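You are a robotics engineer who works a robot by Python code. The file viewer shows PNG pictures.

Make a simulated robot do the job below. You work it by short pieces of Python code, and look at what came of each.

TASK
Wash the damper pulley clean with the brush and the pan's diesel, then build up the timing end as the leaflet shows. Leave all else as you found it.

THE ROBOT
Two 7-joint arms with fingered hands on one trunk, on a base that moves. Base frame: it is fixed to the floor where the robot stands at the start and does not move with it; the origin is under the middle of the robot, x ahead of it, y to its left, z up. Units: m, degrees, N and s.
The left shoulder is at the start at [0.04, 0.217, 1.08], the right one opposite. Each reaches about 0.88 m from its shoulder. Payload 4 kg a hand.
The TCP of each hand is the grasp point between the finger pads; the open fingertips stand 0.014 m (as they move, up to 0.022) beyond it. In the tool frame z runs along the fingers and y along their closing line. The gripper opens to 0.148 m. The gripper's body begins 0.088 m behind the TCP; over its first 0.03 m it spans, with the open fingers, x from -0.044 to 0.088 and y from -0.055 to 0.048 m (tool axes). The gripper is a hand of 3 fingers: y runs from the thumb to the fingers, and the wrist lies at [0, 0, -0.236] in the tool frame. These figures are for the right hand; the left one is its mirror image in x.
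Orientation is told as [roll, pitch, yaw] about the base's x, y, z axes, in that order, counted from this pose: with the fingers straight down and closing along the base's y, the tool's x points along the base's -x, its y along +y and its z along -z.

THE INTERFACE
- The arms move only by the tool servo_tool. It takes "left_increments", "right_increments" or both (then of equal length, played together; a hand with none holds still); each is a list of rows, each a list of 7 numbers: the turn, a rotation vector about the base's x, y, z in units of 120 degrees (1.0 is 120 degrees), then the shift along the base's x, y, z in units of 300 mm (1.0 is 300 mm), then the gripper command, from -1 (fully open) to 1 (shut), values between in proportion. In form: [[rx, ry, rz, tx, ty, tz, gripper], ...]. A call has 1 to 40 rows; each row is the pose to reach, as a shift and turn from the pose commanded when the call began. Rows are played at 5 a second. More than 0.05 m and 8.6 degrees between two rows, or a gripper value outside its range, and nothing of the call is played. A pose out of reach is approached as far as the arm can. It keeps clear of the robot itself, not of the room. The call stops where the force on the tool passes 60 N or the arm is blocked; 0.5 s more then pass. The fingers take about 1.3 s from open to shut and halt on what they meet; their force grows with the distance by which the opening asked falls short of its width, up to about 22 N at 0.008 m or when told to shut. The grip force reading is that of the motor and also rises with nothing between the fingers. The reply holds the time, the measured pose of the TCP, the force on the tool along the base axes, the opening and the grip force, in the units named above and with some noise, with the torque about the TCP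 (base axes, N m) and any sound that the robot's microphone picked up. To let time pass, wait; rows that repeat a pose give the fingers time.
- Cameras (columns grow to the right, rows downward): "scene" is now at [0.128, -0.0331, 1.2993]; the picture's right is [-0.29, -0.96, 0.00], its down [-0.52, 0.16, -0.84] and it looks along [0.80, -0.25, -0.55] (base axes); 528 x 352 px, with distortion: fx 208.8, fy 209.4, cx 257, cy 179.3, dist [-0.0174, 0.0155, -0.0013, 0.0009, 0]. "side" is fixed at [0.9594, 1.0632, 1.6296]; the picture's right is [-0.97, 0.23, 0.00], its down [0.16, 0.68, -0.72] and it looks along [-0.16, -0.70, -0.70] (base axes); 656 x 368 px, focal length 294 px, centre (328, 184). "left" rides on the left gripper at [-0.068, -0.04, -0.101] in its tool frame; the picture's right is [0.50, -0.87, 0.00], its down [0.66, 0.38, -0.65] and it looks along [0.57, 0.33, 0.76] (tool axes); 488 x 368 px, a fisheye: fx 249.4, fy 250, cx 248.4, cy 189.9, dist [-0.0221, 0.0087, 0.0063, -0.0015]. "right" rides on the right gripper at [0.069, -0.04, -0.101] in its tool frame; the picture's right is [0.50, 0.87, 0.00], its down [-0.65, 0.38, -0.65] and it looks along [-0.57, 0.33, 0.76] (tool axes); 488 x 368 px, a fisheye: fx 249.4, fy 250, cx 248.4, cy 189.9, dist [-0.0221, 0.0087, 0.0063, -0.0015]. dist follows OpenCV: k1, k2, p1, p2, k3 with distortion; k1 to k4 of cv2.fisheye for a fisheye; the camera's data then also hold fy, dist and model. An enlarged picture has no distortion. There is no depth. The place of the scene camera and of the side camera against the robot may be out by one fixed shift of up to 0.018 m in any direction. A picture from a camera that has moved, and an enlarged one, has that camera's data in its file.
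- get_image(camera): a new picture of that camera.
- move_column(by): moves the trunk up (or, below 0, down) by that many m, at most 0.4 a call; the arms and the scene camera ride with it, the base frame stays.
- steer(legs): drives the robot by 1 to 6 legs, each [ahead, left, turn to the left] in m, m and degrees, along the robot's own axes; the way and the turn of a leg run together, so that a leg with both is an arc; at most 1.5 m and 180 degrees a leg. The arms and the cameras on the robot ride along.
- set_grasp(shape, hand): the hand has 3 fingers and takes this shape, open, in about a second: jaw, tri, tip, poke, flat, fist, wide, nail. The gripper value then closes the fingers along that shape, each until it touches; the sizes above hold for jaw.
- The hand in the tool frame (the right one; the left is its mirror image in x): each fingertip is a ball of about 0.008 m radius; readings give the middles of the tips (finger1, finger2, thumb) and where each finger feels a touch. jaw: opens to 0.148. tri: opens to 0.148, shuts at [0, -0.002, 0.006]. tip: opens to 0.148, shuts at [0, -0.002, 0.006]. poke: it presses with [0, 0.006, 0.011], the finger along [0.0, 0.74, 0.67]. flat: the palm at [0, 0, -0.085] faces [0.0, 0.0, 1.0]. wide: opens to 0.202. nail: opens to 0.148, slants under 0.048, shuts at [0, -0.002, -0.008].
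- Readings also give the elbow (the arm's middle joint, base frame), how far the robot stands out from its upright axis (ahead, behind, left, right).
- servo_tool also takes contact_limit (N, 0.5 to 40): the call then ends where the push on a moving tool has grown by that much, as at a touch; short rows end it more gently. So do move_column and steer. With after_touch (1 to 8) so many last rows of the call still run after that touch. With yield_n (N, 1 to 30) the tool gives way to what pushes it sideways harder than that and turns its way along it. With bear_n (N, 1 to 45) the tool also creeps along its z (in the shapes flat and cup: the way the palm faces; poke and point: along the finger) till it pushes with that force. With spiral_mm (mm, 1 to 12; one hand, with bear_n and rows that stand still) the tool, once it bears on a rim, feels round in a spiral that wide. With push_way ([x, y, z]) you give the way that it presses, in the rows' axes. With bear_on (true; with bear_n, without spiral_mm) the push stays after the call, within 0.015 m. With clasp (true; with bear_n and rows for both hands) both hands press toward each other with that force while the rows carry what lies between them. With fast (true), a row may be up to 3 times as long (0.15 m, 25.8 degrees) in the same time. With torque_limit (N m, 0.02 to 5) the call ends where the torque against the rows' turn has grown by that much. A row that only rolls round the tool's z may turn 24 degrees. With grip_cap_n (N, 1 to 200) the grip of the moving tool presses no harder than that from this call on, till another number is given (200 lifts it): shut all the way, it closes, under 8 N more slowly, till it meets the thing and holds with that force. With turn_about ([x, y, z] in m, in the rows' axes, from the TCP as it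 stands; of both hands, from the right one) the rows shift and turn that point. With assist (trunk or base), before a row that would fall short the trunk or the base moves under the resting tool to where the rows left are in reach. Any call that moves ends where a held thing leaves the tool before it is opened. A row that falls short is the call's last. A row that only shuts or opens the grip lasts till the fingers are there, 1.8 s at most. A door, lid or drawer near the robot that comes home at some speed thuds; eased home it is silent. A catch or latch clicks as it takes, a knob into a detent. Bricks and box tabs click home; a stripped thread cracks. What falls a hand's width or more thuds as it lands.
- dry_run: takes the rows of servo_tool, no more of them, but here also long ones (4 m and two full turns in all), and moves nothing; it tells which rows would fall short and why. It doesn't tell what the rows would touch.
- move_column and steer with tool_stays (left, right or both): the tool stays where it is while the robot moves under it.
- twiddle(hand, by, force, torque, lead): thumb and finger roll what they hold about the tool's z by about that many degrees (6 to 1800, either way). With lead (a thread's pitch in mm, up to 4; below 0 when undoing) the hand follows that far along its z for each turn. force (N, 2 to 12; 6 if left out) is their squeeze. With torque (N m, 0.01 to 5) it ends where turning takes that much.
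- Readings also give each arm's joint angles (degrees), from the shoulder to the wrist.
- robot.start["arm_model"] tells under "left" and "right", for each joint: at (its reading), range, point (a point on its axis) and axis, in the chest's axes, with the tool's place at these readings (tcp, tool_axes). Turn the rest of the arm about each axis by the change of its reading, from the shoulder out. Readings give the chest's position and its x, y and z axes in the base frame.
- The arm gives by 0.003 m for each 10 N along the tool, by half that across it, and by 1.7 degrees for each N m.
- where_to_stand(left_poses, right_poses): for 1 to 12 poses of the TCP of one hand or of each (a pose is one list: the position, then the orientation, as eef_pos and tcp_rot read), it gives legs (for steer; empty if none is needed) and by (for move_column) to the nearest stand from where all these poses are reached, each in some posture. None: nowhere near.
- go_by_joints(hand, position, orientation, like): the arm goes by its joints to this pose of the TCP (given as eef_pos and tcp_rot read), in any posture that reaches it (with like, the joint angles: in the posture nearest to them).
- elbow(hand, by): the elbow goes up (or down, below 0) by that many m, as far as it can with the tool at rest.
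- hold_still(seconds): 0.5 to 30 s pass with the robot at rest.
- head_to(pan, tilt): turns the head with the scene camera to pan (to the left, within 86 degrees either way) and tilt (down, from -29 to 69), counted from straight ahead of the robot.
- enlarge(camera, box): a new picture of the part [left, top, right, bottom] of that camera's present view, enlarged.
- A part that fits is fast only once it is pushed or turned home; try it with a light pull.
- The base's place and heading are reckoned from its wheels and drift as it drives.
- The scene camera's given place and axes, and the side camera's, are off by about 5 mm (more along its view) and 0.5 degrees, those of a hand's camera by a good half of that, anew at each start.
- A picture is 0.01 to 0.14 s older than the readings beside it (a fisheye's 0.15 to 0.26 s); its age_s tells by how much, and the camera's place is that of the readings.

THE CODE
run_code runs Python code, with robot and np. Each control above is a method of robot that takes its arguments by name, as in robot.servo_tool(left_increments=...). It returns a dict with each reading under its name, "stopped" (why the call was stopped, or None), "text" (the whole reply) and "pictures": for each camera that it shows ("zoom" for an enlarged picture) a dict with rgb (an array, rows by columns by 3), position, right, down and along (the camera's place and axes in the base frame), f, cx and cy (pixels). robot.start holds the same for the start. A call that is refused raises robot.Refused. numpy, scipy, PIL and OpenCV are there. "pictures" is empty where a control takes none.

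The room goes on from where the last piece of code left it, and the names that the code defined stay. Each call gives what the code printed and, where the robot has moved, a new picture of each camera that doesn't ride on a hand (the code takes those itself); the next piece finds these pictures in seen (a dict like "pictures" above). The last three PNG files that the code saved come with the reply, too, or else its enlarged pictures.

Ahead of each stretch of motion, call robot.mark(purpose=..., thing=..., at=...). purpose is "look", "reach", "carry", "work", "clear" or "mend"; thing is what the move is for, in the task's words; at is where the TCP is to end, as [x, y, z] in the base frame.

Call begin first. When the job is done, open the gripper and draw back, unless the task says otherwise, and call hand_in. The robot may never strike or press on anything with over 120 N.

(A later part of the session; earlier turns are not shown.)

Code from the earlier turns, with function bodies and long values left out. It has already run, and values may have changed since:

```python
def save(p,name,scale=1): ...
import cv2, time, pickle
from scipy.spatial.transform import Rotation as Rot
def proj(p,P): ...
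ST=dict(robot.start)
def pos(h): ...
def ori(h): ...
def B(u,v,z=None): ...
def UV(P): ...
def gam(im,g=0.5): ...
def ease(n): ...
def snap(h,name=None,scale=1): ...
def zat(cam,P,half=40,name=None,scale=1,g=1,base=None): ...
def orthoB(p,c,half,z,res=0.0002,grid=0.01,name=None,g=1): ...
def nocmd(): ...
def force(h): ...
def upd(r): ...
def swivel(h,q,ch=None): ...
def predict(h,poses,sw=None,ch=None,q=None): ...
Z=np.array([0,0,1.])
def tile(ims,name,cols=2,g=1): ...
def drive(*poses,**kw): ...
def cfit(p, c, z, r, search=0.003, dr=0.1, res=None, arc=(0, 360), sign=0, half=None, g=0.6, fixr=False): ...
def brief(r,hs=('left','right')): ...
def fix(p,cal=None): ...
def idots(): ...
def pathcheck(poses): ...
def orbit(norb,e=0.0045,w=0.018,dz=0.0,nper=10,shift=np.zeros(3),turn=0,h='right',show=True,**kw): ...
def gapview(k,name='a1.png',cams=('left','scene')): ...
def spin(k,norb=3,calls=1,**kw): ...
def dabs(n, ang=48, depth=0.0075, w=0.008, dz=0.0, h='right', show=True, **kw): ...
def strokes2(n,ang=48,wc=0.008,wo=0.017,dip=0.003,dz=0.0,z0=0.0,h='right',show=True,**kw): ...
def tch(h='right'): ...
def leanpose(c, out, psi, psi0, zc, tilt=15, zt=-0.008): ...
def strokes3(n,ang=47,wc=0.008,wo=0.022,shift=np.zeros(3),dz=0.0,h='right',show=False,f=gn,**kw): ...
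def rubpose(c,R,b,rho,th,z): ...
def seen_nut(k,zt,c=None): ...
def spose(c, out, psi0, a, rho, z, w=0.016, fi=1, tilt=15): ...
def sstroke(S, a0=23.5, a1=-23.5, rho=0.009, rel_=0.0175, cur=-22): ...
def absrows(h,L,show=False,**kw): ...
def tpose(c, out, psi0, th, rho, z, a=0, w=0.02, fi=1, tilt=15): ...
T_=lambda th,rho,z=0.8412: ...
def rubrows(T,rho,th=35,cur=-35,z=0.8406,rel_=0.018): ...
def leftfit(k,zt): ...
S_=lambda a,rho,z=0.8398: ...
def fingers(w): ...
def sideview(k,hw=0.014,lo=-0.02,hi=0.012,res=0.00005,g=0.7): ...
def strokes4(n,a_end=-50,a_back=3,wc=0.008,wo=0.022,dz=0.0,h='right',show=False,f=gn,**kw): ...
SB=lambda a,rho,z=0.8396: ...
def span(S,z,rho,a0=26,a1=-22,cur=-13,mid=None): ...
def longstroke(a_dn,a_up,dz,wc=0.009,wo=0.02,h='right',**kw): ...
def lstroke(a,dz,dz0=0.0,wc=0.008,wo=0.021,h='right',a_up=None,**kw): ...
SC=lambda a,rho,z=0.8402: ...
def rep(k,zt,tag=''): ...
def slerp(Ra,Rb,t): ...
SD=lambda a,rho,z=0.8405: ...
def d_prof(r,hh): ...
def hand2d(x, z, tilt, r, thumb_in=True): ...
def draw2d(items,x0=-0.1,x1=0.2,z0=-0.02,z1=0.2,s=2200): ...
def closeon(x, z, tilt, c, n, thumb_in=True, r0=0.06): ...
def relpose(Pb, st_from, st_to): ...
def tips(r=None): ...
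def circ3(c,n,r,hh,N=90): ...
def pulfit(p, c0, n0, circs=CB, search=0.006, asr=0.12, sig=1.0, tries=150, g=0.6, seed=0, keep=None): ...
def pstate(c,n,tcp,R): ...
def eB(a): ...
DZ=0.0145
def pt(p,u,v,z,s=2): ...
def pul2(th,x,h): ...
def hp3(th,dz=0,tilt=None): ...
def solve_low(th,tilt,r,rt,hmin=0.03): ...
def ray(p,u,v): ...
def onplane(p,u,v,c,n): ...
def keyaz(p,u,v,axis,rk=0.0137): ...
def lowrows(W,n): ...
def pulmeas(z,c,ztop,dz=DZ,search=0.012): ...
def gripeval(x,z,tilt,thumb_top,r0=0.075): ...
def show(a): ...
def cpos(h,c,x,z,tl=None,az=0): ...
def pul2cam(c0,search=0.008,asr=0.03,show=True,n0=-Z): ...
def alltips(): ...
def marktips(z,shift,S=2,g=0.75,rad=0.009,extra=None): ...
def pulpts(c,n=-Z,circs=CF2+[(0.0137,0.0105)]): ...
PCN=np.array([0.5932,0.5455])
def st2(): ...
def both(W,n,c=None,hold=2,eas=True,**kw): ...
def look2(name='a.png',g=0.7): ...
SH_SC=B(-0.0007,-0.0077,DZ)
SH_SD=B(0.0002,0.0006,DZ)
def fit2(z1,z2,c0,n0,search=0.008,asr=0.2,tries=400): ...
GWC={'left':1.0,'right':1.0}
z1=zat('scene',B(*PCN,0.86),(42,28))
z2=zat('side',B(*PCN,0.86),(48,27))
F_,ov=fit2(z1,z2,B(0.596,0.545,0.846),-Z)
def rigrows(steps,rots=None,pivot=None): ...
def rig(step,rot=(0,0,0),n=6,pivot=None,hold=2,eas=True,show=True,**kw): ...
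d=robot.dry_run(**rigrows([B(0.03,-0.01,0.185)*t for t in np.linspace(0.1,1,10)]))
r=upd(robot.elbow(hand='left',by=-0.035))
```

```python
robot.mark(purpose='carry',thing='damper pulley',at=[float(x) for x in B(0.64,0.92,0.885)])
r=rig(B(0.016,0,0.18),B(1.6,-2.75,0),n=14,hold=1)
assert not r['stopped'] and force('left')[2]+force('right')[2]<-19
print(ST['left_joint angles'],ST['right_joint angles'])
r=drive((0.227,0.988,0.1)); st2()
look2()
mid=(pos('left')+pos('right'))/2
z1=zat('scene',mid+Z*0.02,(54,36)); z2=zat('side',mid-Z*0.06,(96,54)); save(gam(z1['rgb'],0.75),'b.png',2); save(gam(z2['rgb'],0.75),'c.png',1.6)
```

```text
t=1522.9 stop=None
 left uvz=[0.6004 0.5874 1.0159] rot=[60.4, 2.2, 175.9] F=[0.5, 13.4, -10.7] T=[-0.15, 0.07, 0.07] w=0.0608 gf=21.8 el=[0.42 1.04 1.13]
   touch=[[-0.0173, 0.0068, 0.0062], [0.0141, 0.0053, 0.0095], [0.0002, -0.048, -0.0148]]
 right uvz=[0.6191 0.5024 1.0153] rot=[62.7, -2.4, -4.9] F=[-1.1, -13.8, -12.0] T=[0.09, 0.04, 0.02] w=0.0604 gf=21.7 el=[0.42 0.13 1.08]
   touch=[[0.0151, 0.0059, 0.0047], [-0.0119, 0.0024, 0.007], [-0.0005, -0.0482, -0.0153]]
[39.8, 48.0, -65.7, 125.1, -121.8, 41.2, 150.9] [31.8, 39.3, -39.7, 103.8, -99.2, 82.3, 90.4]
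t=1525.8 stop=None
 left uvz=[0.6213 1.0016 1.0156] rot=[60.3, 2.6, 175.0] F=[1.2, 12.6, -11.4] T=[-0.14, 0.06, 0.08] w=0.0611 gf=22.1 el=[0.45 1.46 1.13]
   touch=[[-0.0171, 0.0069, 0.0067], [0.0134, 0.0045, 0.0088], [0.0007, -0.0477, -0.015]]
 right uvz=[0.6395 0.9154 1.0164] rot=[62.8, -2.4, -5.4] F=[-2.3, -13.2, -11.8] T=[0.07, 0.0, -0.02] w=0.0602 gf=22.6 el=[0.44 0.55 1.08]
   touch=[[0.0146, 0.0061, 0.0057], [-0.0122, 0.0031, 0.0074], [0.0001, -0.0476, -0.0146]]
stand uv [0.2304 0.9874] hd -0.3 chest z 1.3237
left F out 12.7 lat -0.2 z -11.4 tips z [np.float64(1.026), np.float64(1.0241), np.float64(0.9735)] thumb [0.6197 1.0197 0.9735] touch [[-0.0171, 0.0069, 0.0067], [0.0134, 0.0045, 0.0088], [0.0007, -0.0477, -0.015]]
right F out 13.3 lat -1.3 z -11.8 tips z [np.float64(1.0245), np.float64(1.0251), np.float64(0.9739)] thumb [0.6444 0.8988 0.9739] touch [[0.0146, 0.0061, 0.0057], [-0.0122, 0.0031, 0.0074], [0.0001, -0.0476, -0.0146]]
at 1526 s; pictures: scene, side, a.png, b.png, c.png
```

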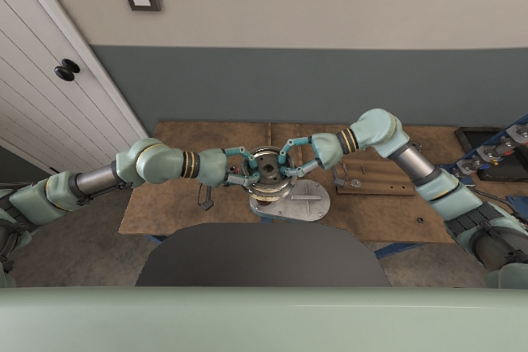

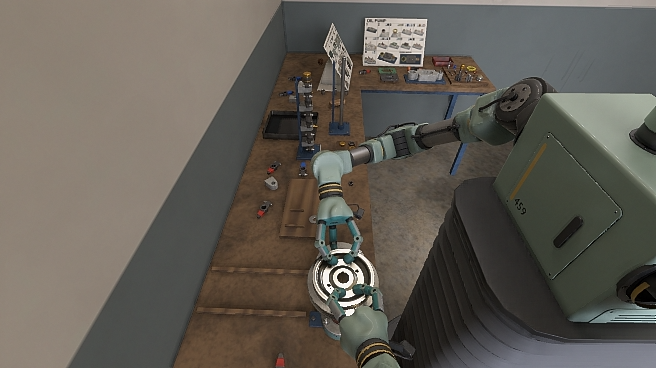

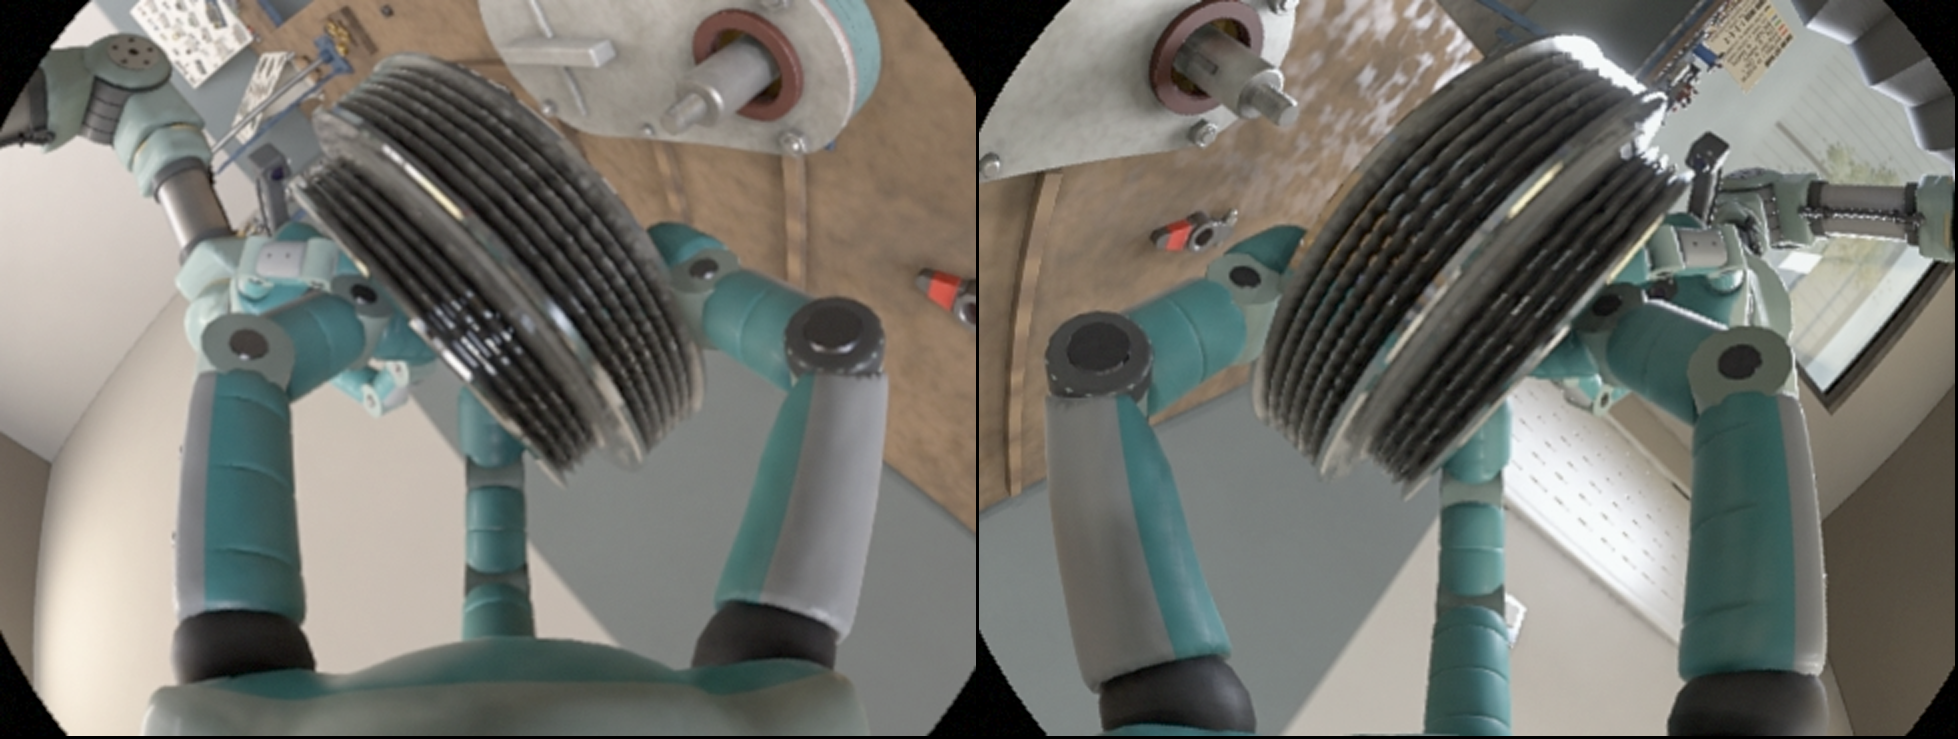

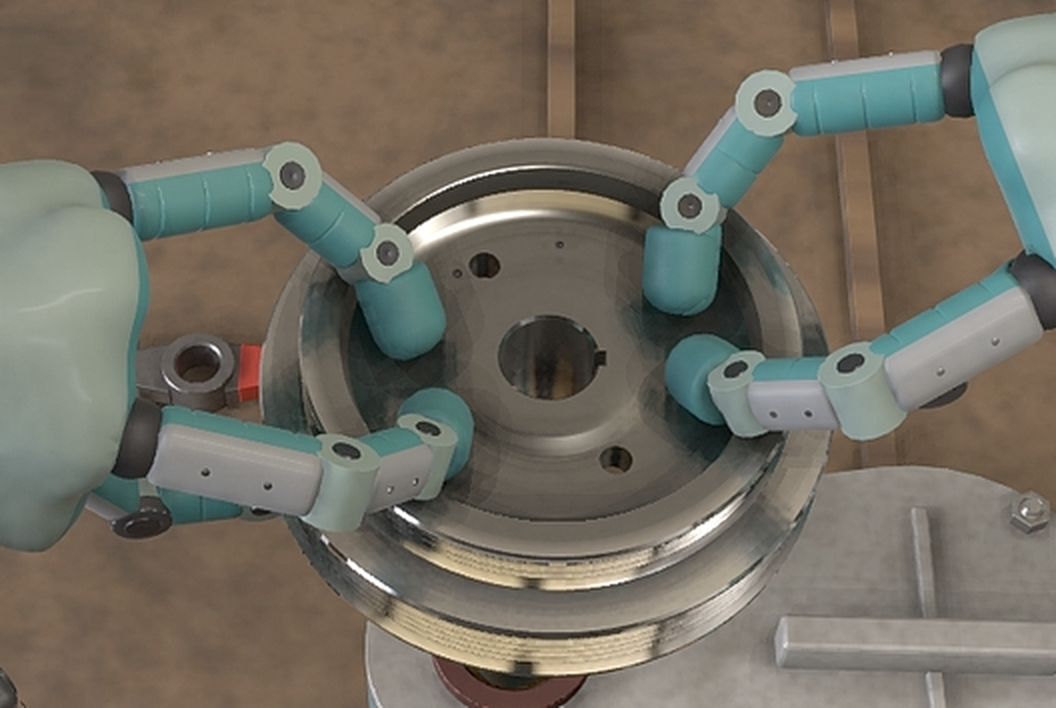

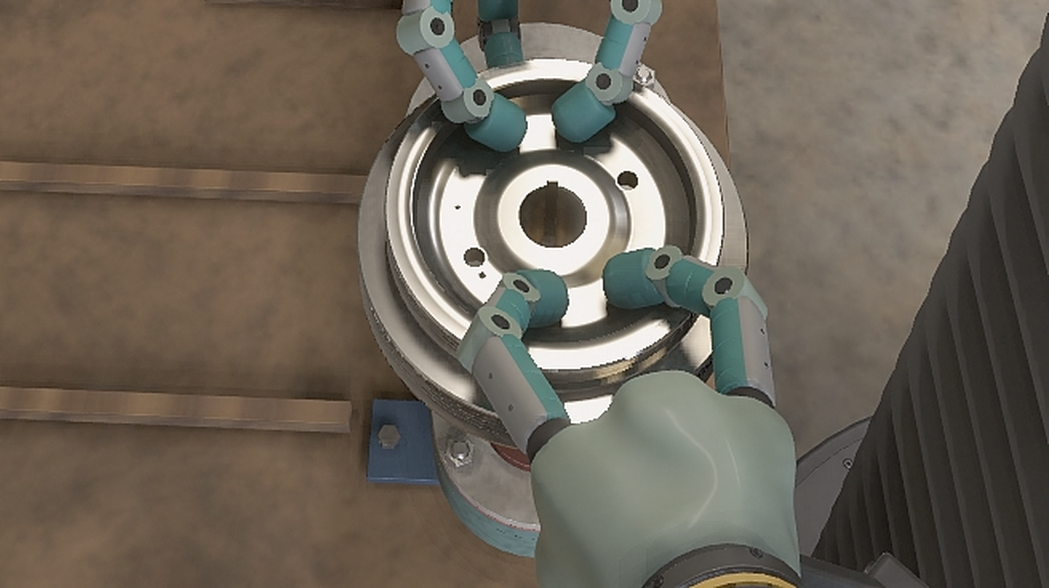

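```python
ovs=[]; CR={}
for h in('left','right'):
    p=snap(h); z=zat(h,B(0.632,0.96,0.87),62,base=p); q=fix(z)
    c1,r1,ov=cfit(q,(0.632,0.96),0.840,0.0285,search=0.008,dr=0.06); ovs.append(ov)
    c2,r2,ov=cfit(q,c1,0.902,0.005,search=0.004,dr=0.1); ovs.append(ov); CR[h]=(c1,c2,q); print(h,'seal',c1,r1,'stud',c2,r2)
    save(gam(z['rgb'],0.7),h+'.png',1.5)
tile(ovs,'a.png',cols=4)
```

```text
left seal [0.6318 0.9622] 0.029087619560370453 stud [0.6306 0.9635] 0.0048549972817888455
right seal [0.6309 0.9611] 0.028847107679780114 stud [0.6301 0.9582] 0.004893036999900851
at 1526 s; pictures: left.png, right.png, a.png
```

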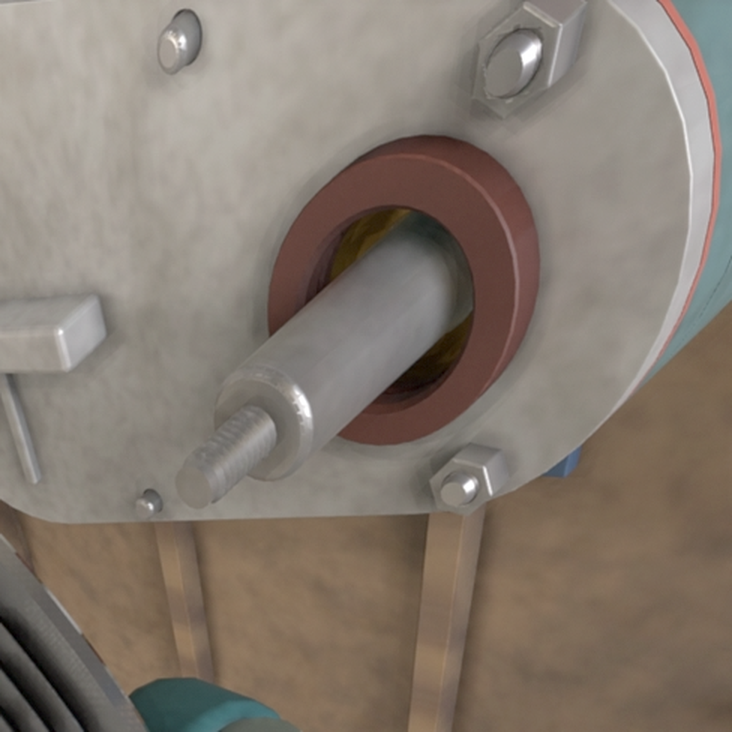

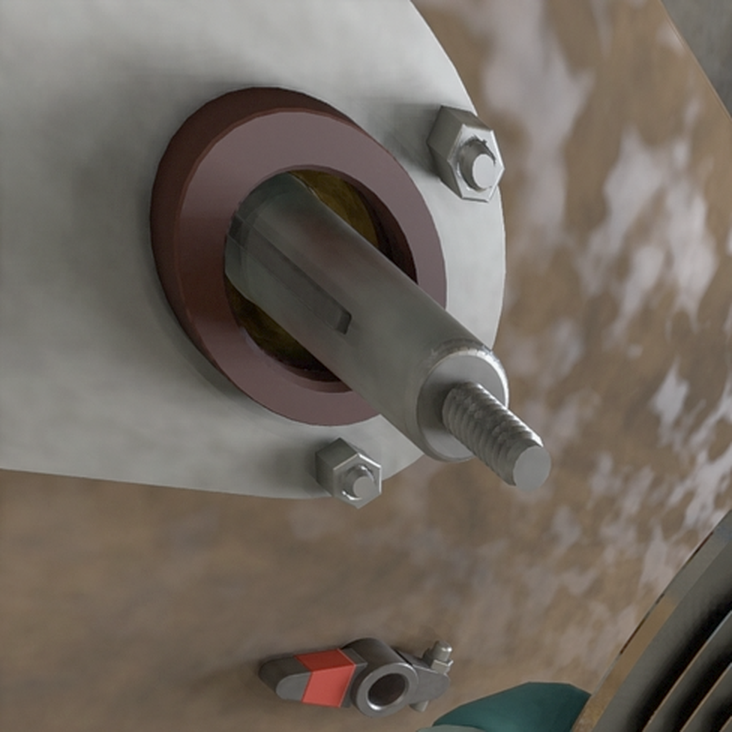

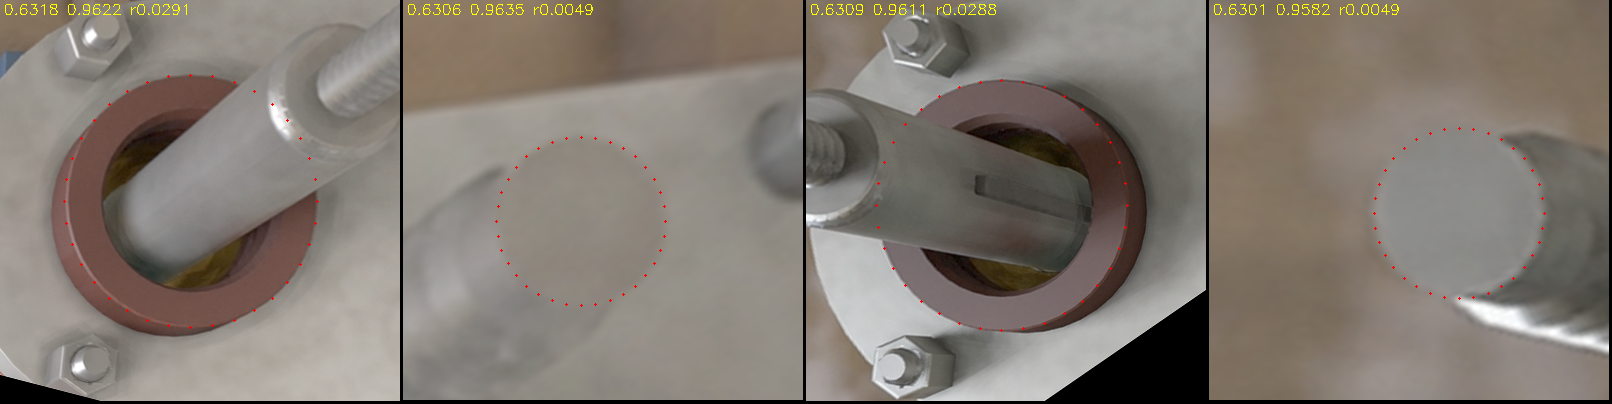

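```python
CRK=np.array([0.6314,0.9613])
mid=(pos('left')+pos('right'))/2; print(UV(mid))
z1=zat('scene',mid+SH_SC,(48,32)); z2=zat('side',mid+SH_SD,(68,38))
F_,ov=fit2(z1,z2,mid+B(0.003,-0.001,0.0105),-Z,search=0.008,asr=0.06,tries=500); tile([ov[0],cv2.resize(ov[1],None,fx=1.6,fy=1.6)],'a.png')
def ovl(p,c,n,circs,S=2):
    im=cv2.resize(gam(p['rgb'],0.7),None,fx=S,fy=S,interpolation=cv2.INTER_CUBIC)
    for r_,h_ in circs:
        for u,v in proj(p,circ3(c,n,r_,h_,120)[0]): cv2.circle(im,(int((u+.5)*S),int((v+.5)*S)),1,(255,0,0),-1)
    return im
c=(F_[0][0]+F_[1][0])/2; n=F_[0][1]+F_[1][1]; n/=np.linalg.norm(n)
HP={h:fix(snap(h)) for h in('left','right')}
tile([ovl(HP[h],c,n,[(0.0685,0),(0.0785,0.0195),(0.0785,0.048)]) for h in HP],'b.png')
save(marktips(z1,SH_SC),'c.png')
```

```text
[0.6304 0.9585 1.016 ]
score 2.64 front [0.6354 0.9594 1.0224] n [ 0.008   0.0087 -0.9999] hub end [0.636  0.96   0.9524]
score 2.24 front [0.6275 0.9436 1.0013] n [-0.0638 -0.0898 -0.9939] hub end [0.6231 0.9373 0.9317]
at 1526 s; pictures: b.png, c.png
```

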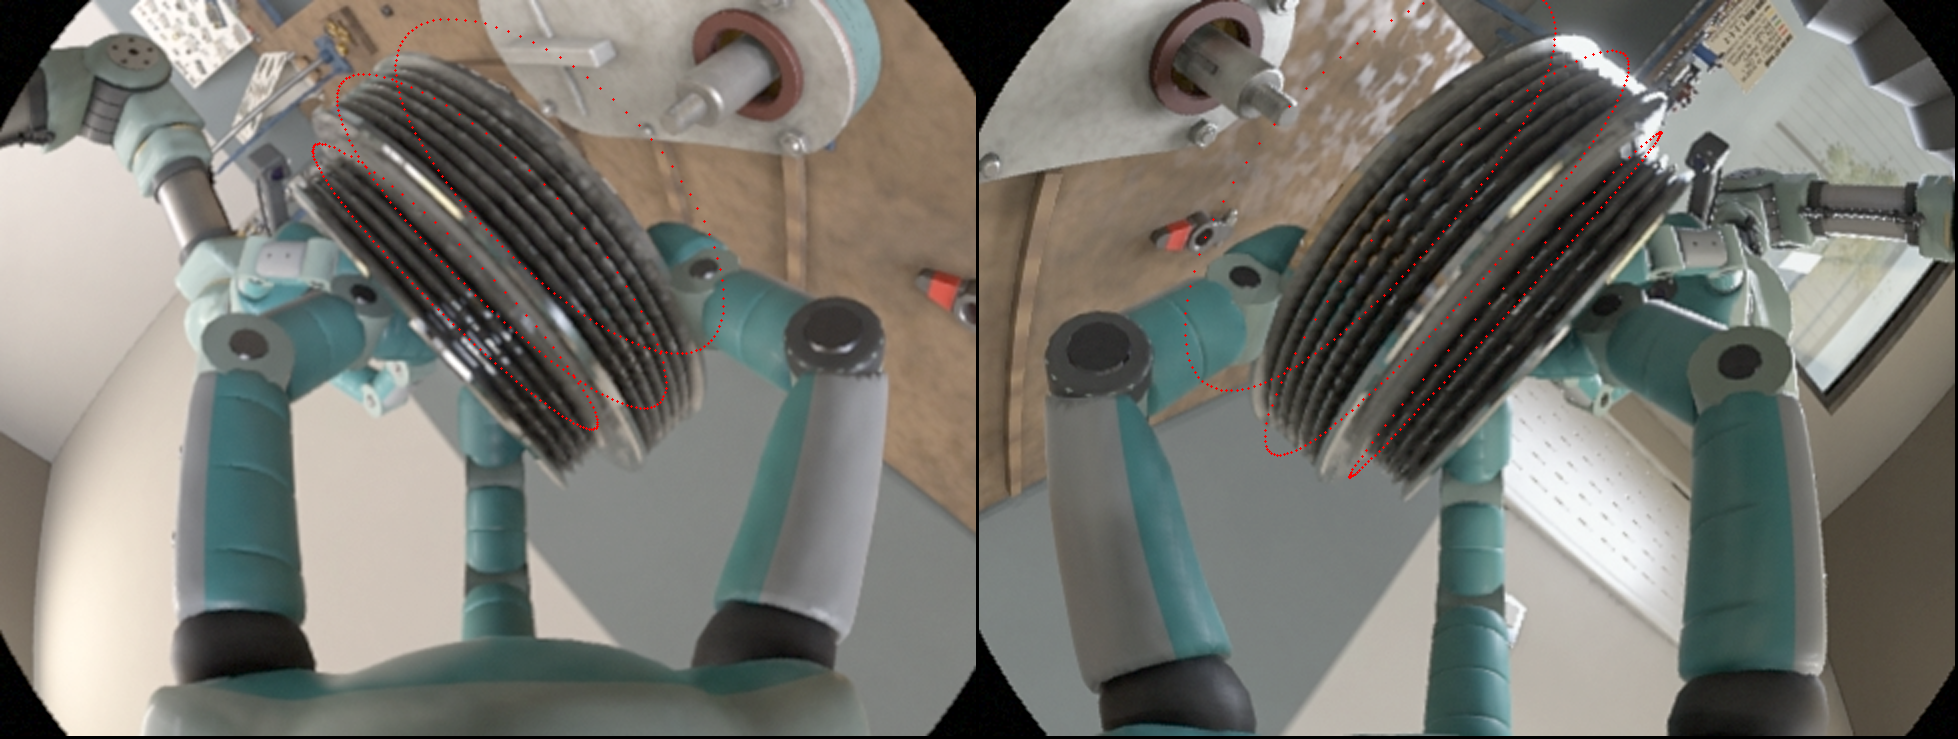

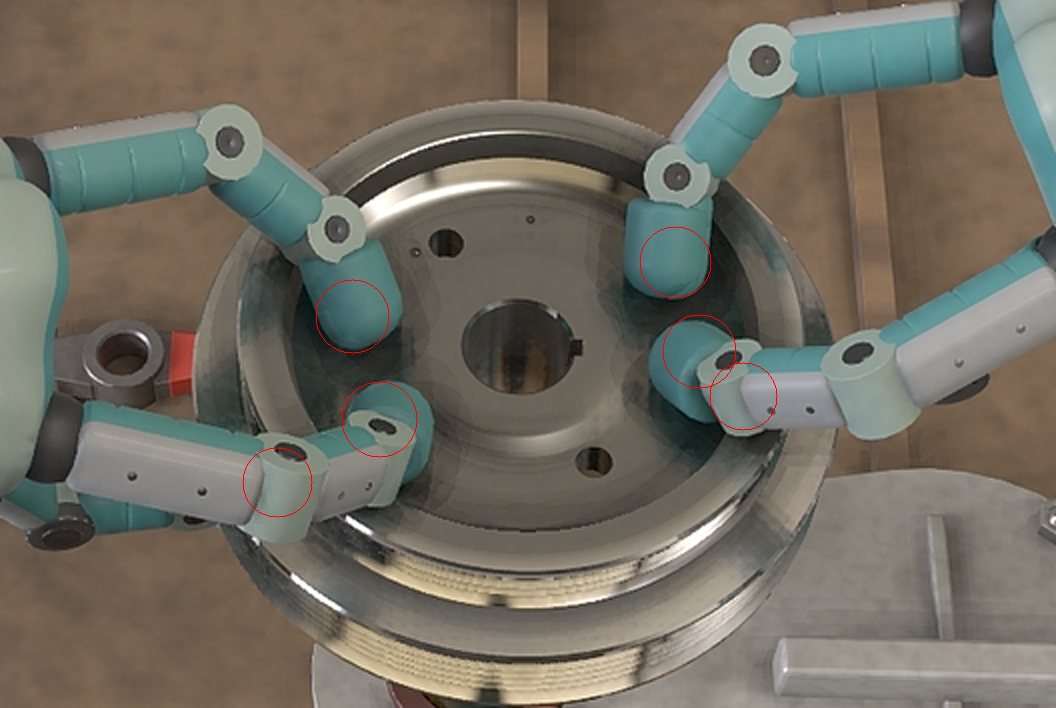

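```python
c=B(0.633,0.9594,1.0265); n=-Z
# silhouette points picked by hand (2x pictures): ring's lower edge, ring's upper-edge ends, lip's top edge
tile([ovl(HP[h],c,n,[(0.0685,0),(0.0785,0.0195),(0.0785,0.048)]) for h in HP],'b.png')
def rel_az(z,c,ztop):
    im=orthoB(z,c,0.022,ztop,res=0.00005,grid=None,g=0.7); return im
cs=UV(c+SH_SC)
zb=zat('scene',c+SH_SC-Z*0.01,(12,8))
cb,rb,ov=cfit(zb,cs[:2],cs[2]-0.0105,0.0135,search=0.003,dr=0.1,half=0.022,res=0.00005); print(cb,rb,cb-UV(SH_SC)[:2])
zr=zat('scene',B(0.635,0.81,0.854)+SH_SC,(33,22))
save(ov,'a.png'); save(orthoB(zr,(0.635,0.805),(0.04,0.065),0.854+DZ,res=0.00012,grid=None,g=1.0),'c.png')
```

```text
[0.6323 0.9518] 0.013862285566548178 [0.633  0.9595]
at 1526 s; pictures: b.png, a.png, c.png
```

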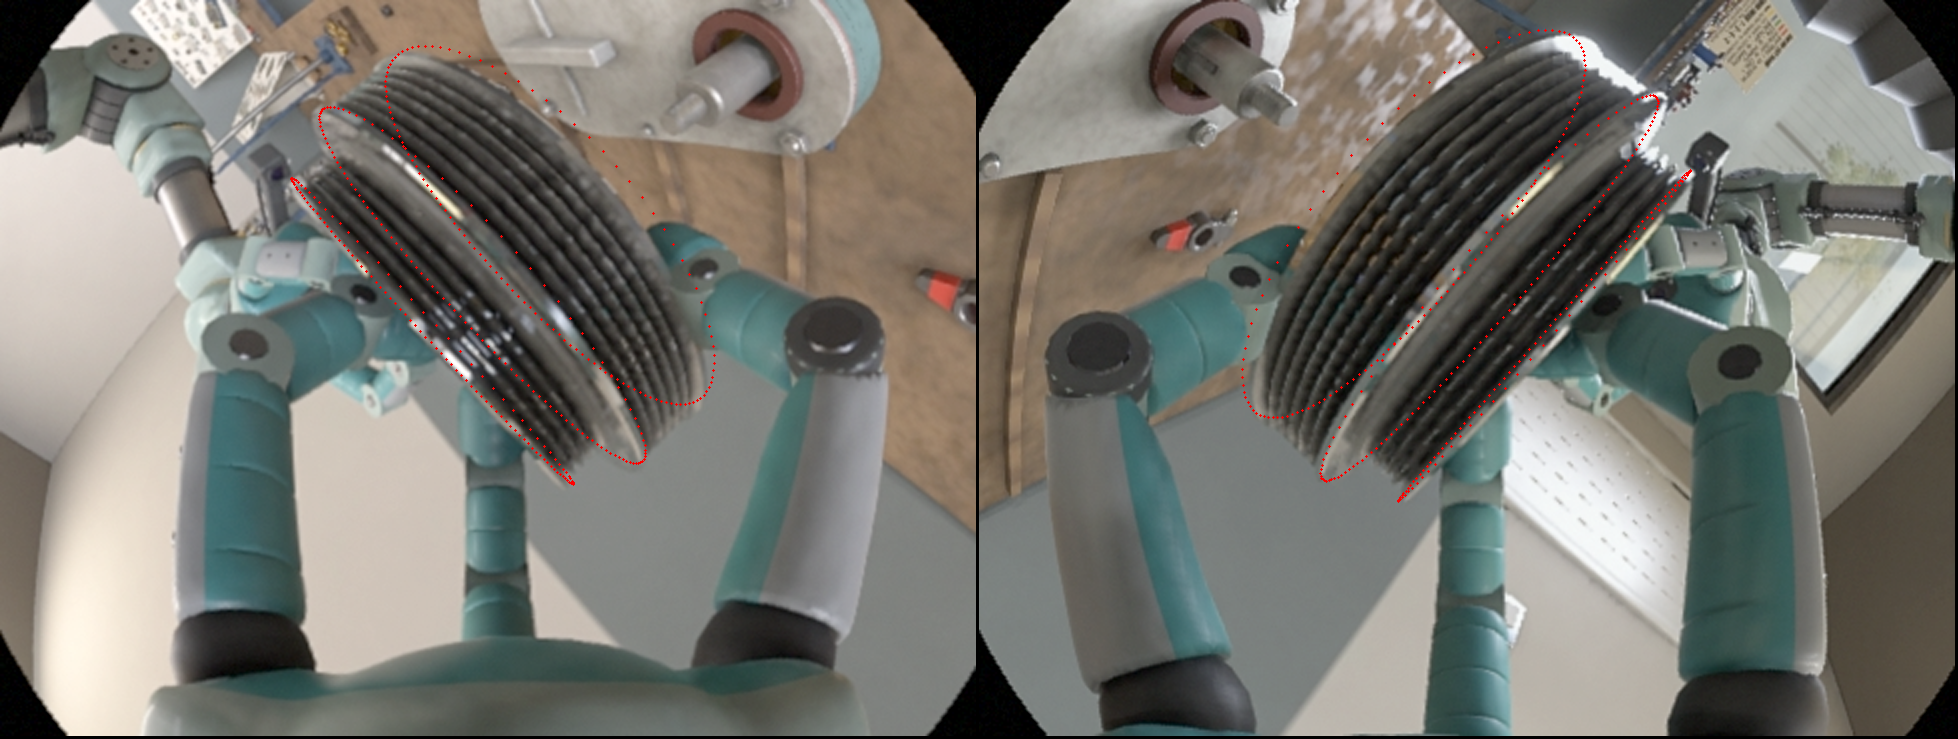

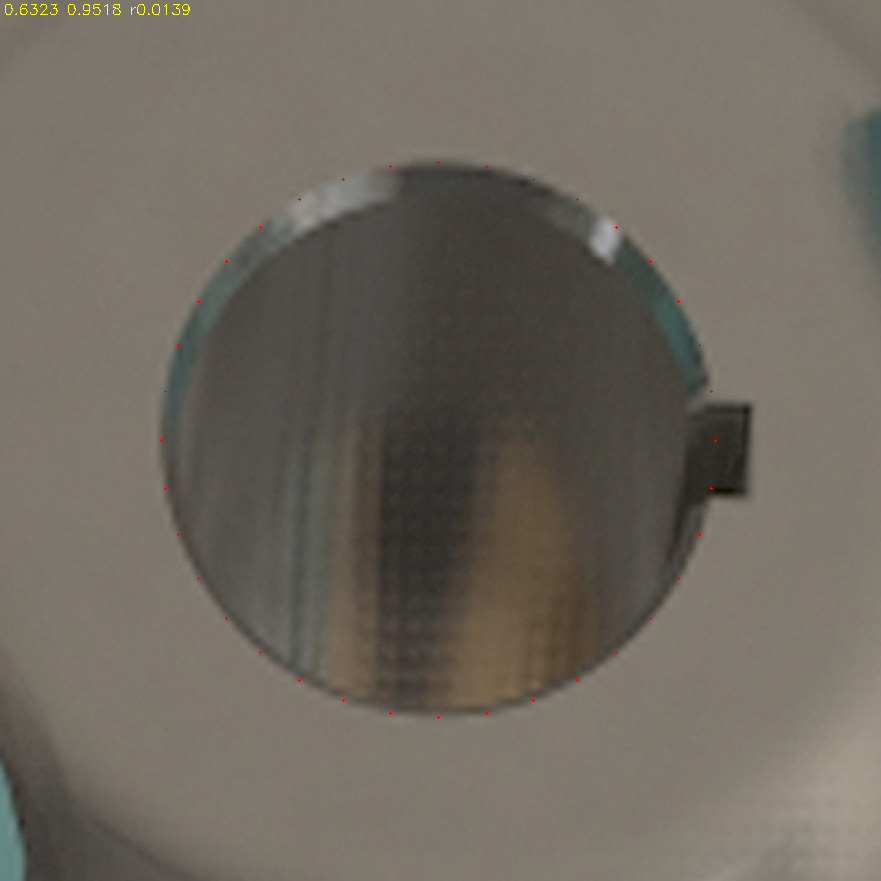

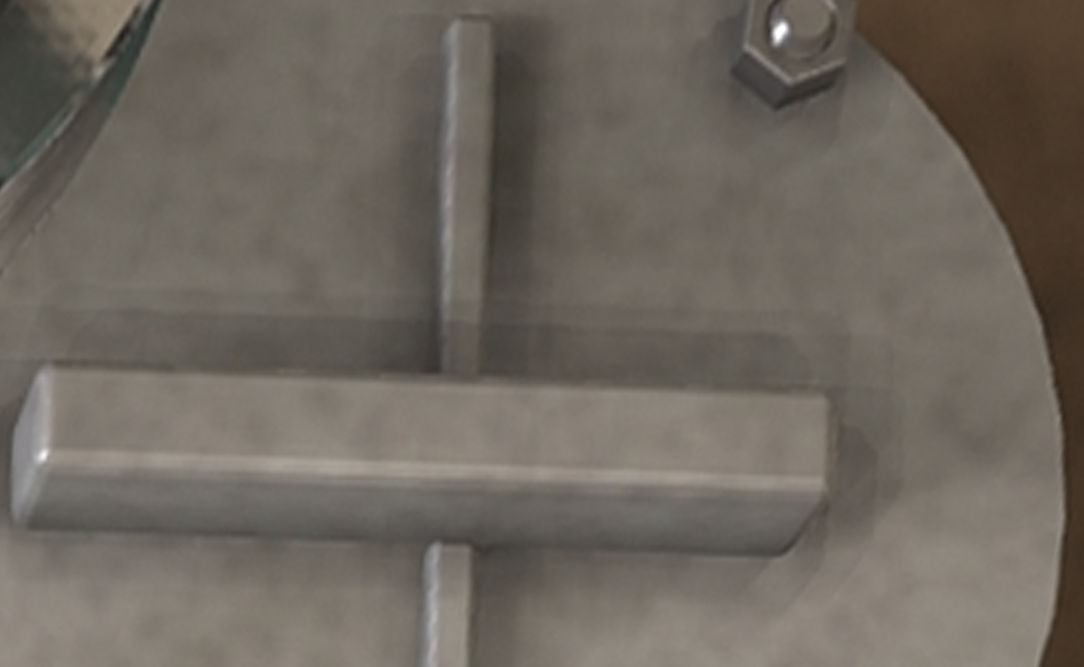

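```python
q=CR['right'][2]
def keyaz2(p,u,v,axis,rk):
    o,d=ray(p,u,v); o=UV(o); d=UV(d); a=d[:2]@d[:2]; b=2*d[:2]@(o[:2]-axis); c=(o[:2]-axis)@(o[:2]-axis)-rk**2; t=(-b-np.sqrt(b*b-4*a*c))/(2*a); qq=o+t*d
    return round(np.degrees(np.arctan2(qq[1]-axis[1],qq[0]-axis[0]))%360,1),round(qq[2],4)
print([keyaz2(q,u/1.5,v/1.5,np.array([0.6307,0.9605]),0.0142) for u,v in((347,312),(336,329))])
MID0=UV((pos('left')+pos('right'))/2); OFFP=np.array([0.633,0.9594,1.0265])-MID0
r=rig(B(-0.0016,0.0019,-0.066),n=10,hold=3); st2()
def crankcheck(g=0.7):
    ovs=[]; mid=UV((pos('left')+pos('right'))/2); c=B(*(mid+OFFP)); print('pulley front',UV(c))
    for h in('left','right'):
        p=fix(snap(h)); im=ovl(p,c,-Z,[(0.0685,0),(0.0785,0.0195),(0.0785,0.045)])
        for u,v in proj(p,circ3(B(*CRK,0.840),Z,0.029,0,48)[0]): cv2.circle(im,(int((u+.5)*2),int((v+.5)*2)),1,(0,255,0),-1)
        ovs.append(im)
    tile(ovs,'a.png'); return c
c=crankcheck(); z1=zat('scene',c+SH_SC,(48,32)); save(gam(z1['rgb'],0.7),'b.png',2)
```

```text
[(np.float64(259.3), np.float64(0.8626)), (np.float64(275.5), np.float64(0.8615))]
t=1528.5 stop=None
 left uvz=[0.6193 1.0059 0.9506] rot=[60.5, 2.5, 175.3] F=[0.88, 11.01, -11.35] T=[-0.22, 0.05, 0.05] w=0.0609 gf=22.0 el=[0.43 1.44 1.1 ]
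   touch=[[-0.0173, 0.0064, 0.0062], [0.0141, 0.0053, 0.0095], [0.0003, -0.047, -0.0152]]
 right uvz=[0.6366 0.9183 0.95  ] rot=[62.8, -2.4, -5.3] F=[-0.7, -11.15, -11.95] T=[0.18, 0.0, 0.0] w=0.0601 gf=21.7 el=[0.43 0.56 1.07]
   touch=[[0.0144, 0.0058, 0.0049], [-0.0132, 0.0029, 0.0071], [0.0, -0.047, -0.0148]]
left F out 11.0 lat -0.0 z -11.3 tips z [np.float64(0.9611), np.float64(0.9609), np.float64(0.9084)] thumb [0.6175 1.0239 0.9084] touch [[-0.0173, 0.0064, 0.0062], [0.0141, 0.0053, 0.0095], [0.0003, -0.047, -0.0152]]
right F out 11.2 lat 0.2 z -11.9 tips z [np.float64(0.9581), np.float64(0.9587), np.float64(0.9075)] thumb [0.6415 0.9017 0.9075] touch [[0.0144, 0.0058, 0.0049], [-0.0132, 0.0029, 0.0071], [0.0, -0.047, -0.0148]]
pulley front [0.6305 0.963  0.9608]
at 1529 s; pictures: scene, side, a.png, b.png
```

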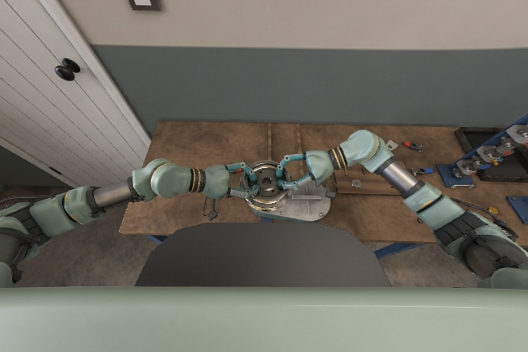

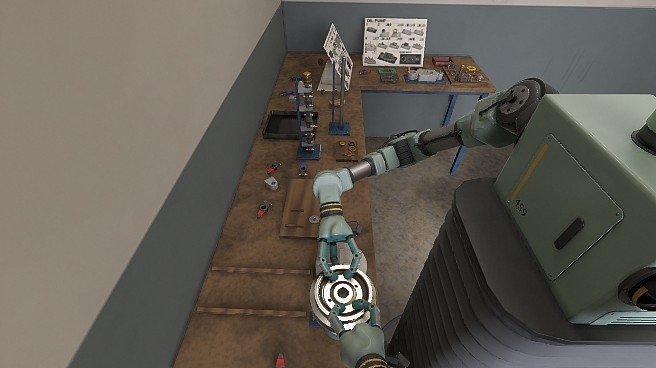

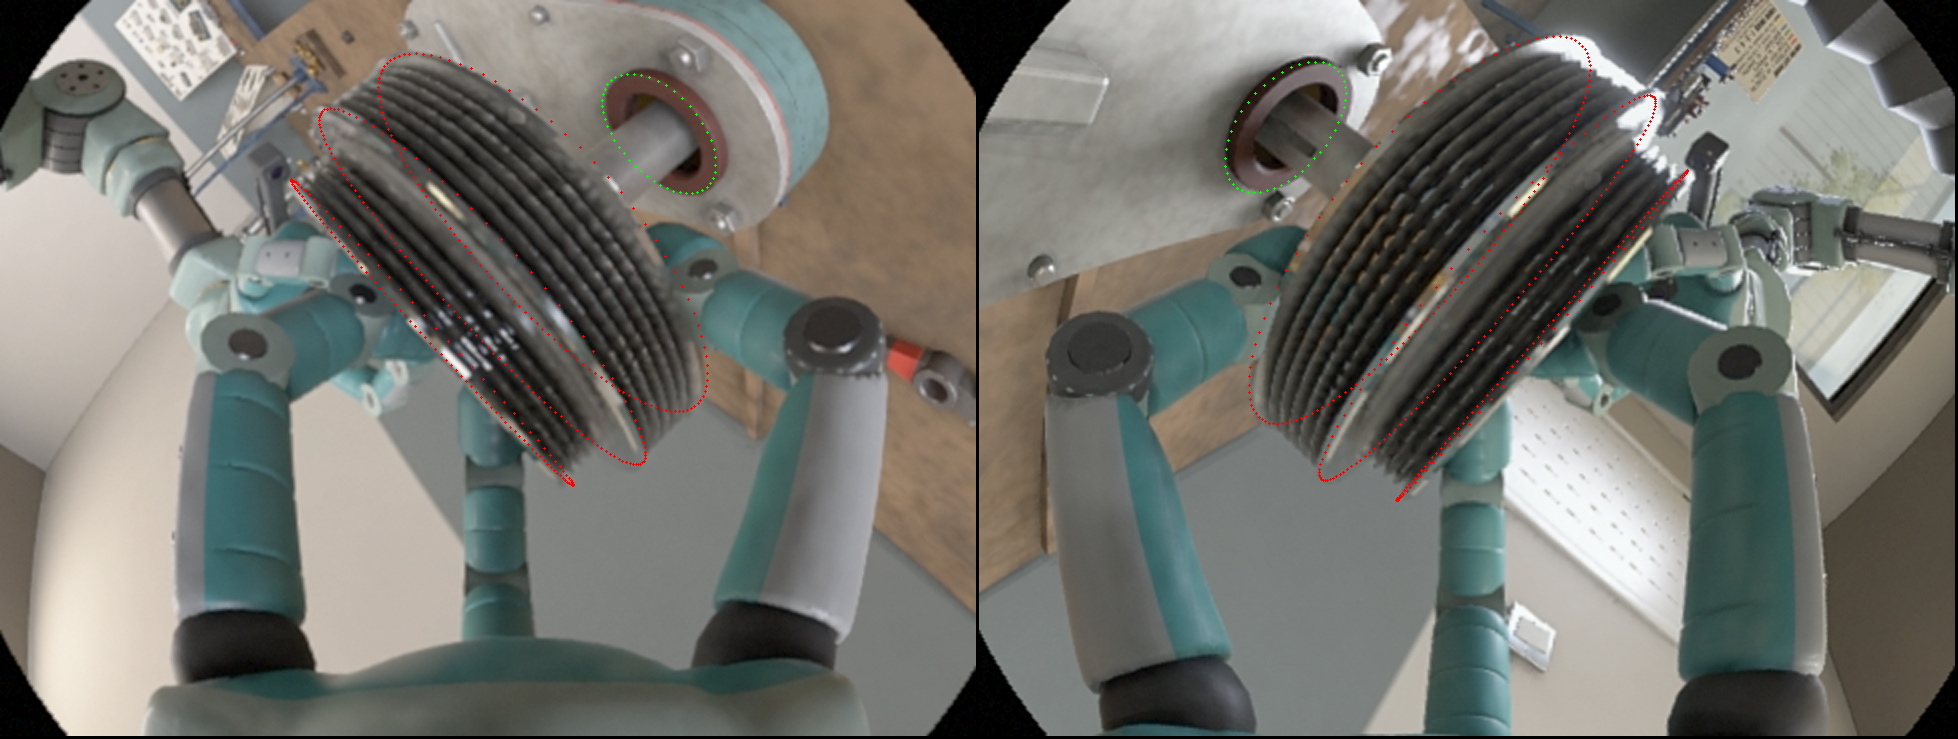

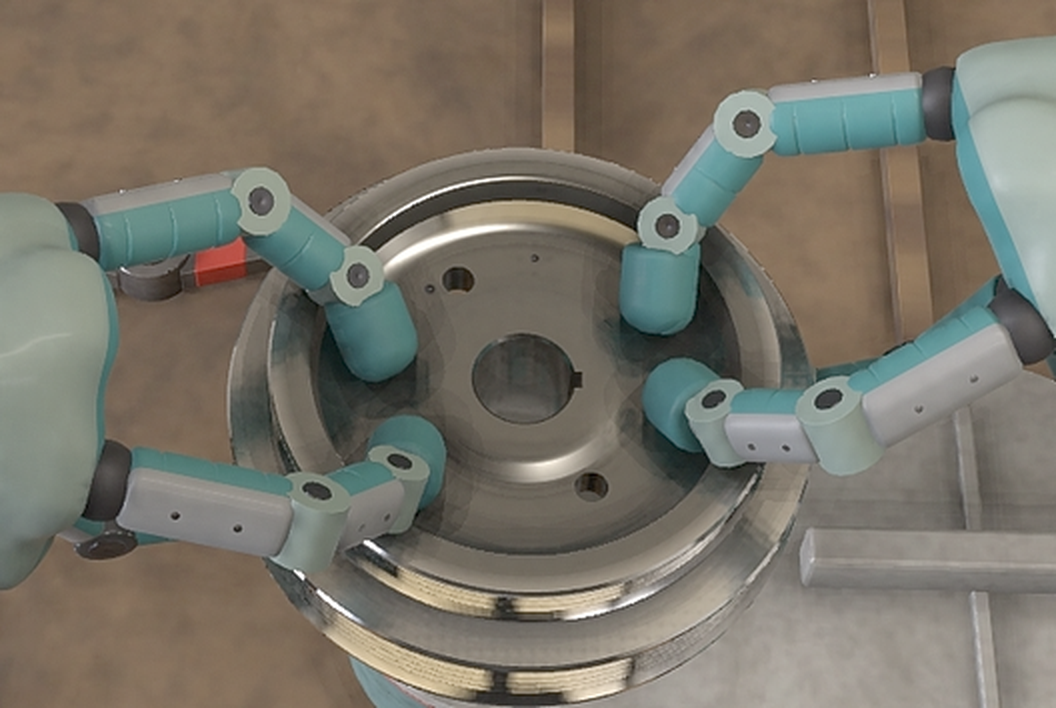

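```python
ovs=[]; cc=[]
for h in('left','right'):
    p=snap(h); z=zat(h,B(*CRK,0.84),50,base=p); q=fix(z)
    c1,r1,ov=cfit(q,CRK,0.840,0.0185,search=0.004,dr=0.06,half=0.036); ovs.append(ov); 
    c2,r2,ov=cfit(q,c1,0.840,0.029,search=0.002,dr=0.03,half=0.036); ovs.append(ov); print(h,c1,r1,c2,r2); cc+=[c1,c2]
tile(ovs,'a.png',cols=4); print(np.mean(cc,0),UV(c))
```

```text
left [0.6312 0.9645] 0.01946973464220135 [0.632  0.9634] 0.029154611681166995
right [0.6304 0.965 ] 0.019616847661382525 [0.631  0.9669] 0.029047660386754548
[0.6312 0.965 ] [0.6305 0.963  0.9608]
at 1529 s; pictures: a.png
```

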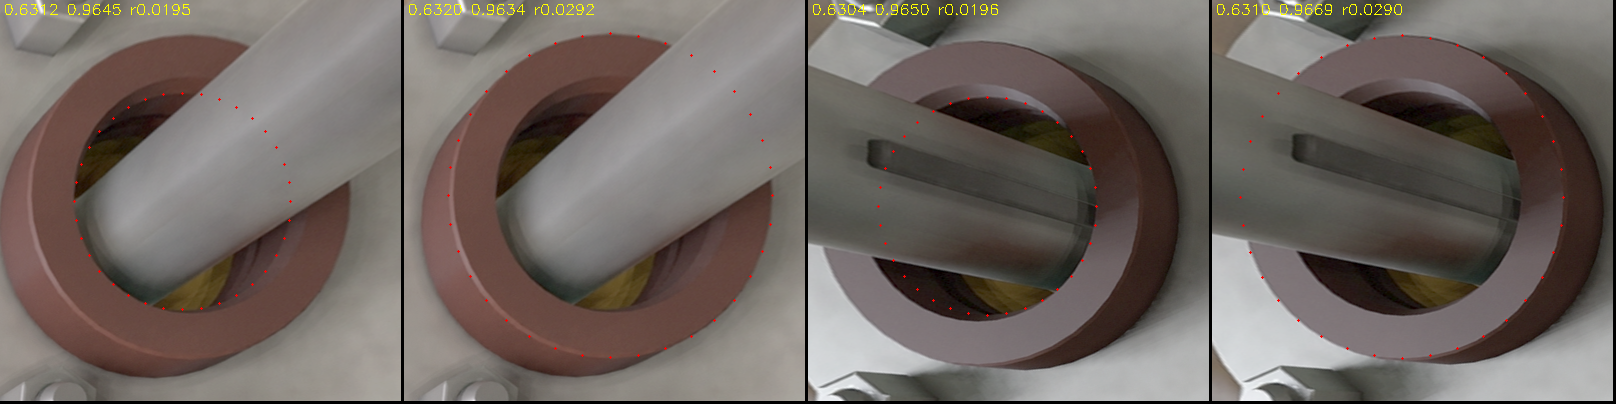

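```python
CRK=np.array([0.631,0.9645])
t=np.arange(1,10)/9
steps=[B(0.0005,0.0015,0)*min(1,3*x)+Z*(-0.034*x) for x in t]; rots=[Z*(-0.6)*min(1,3*x) for x in t]
r=upd(robot.servo_tool(**rigrows(steps+steps[-1:]*2,rots+rots[-1:]*2),contact_limit=6)); nocmd(); brief(r); st2()
c=crankcheck(); print('hub end',UV(c)[2]-0.07); z1=zat('scene',c+SH_SC,(48,32)); save(gam(z1['rgb'],0.7),'b.png',2)
```

```text
t=1530.9 stop=None
 left uvz=[0.6201 1.0065 0.9163] rot=[60.8, 2.4, 174.8] F=[0.59, 11.33, -10.36] T=[-0.26, 0.12, 0.02] w=0.0606 gf=22.0 el=[0.43 1.44 1.1 ]
   touch=[[-0.0177, 0.0081, 0.0077], [0.014, 0.0048, 0.0091], [0.0003, -0.0472, -0.0153]]
 right uvz=[0.6363 0.92   0.9167] rot=[62.8, -2.4, -5.9] F=[-1.8, -12.45, -12.01] T=[0.11, 0.03, -0.02] w=0.0593 gf=21.6 el=[0.42 0.57 1.06]
   touch=[[0.0145, 0.006, 0.0044], [-0.0122, 0.0043, 0.0083], [0.0007, -0.0468, -0.0142]]
left F out 11.3 lat 0.3 z -10.4 tips z [np.float64(0.9268), np.float64(0.9266), np.float64(0.874)] thumb [0.6184 1.0243 0.874 ] touch [[-0.0177, 0.0081, 0.0077], [0.014, 0.0048, 0.0091], [0.0003, -0.0472, -0.0153]]
right F out 12.6 lat -0.8 z -12.0 tips z [np.float64(0.9248), np.float64(0.9254), np.float64(0.8751)] thumb [0.6408 0.9031 0.8751] touch [[0.0145, 0.006, 0.0044], [-0.0122, 0.0043, 0.0083], [0.0007, -0.0468, -0.0142]]
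pulley front [0.6307 0.9642 0.927 ]
hub end 0.857
at 1531 s; pictures: scene, side, a.png, b.png
```

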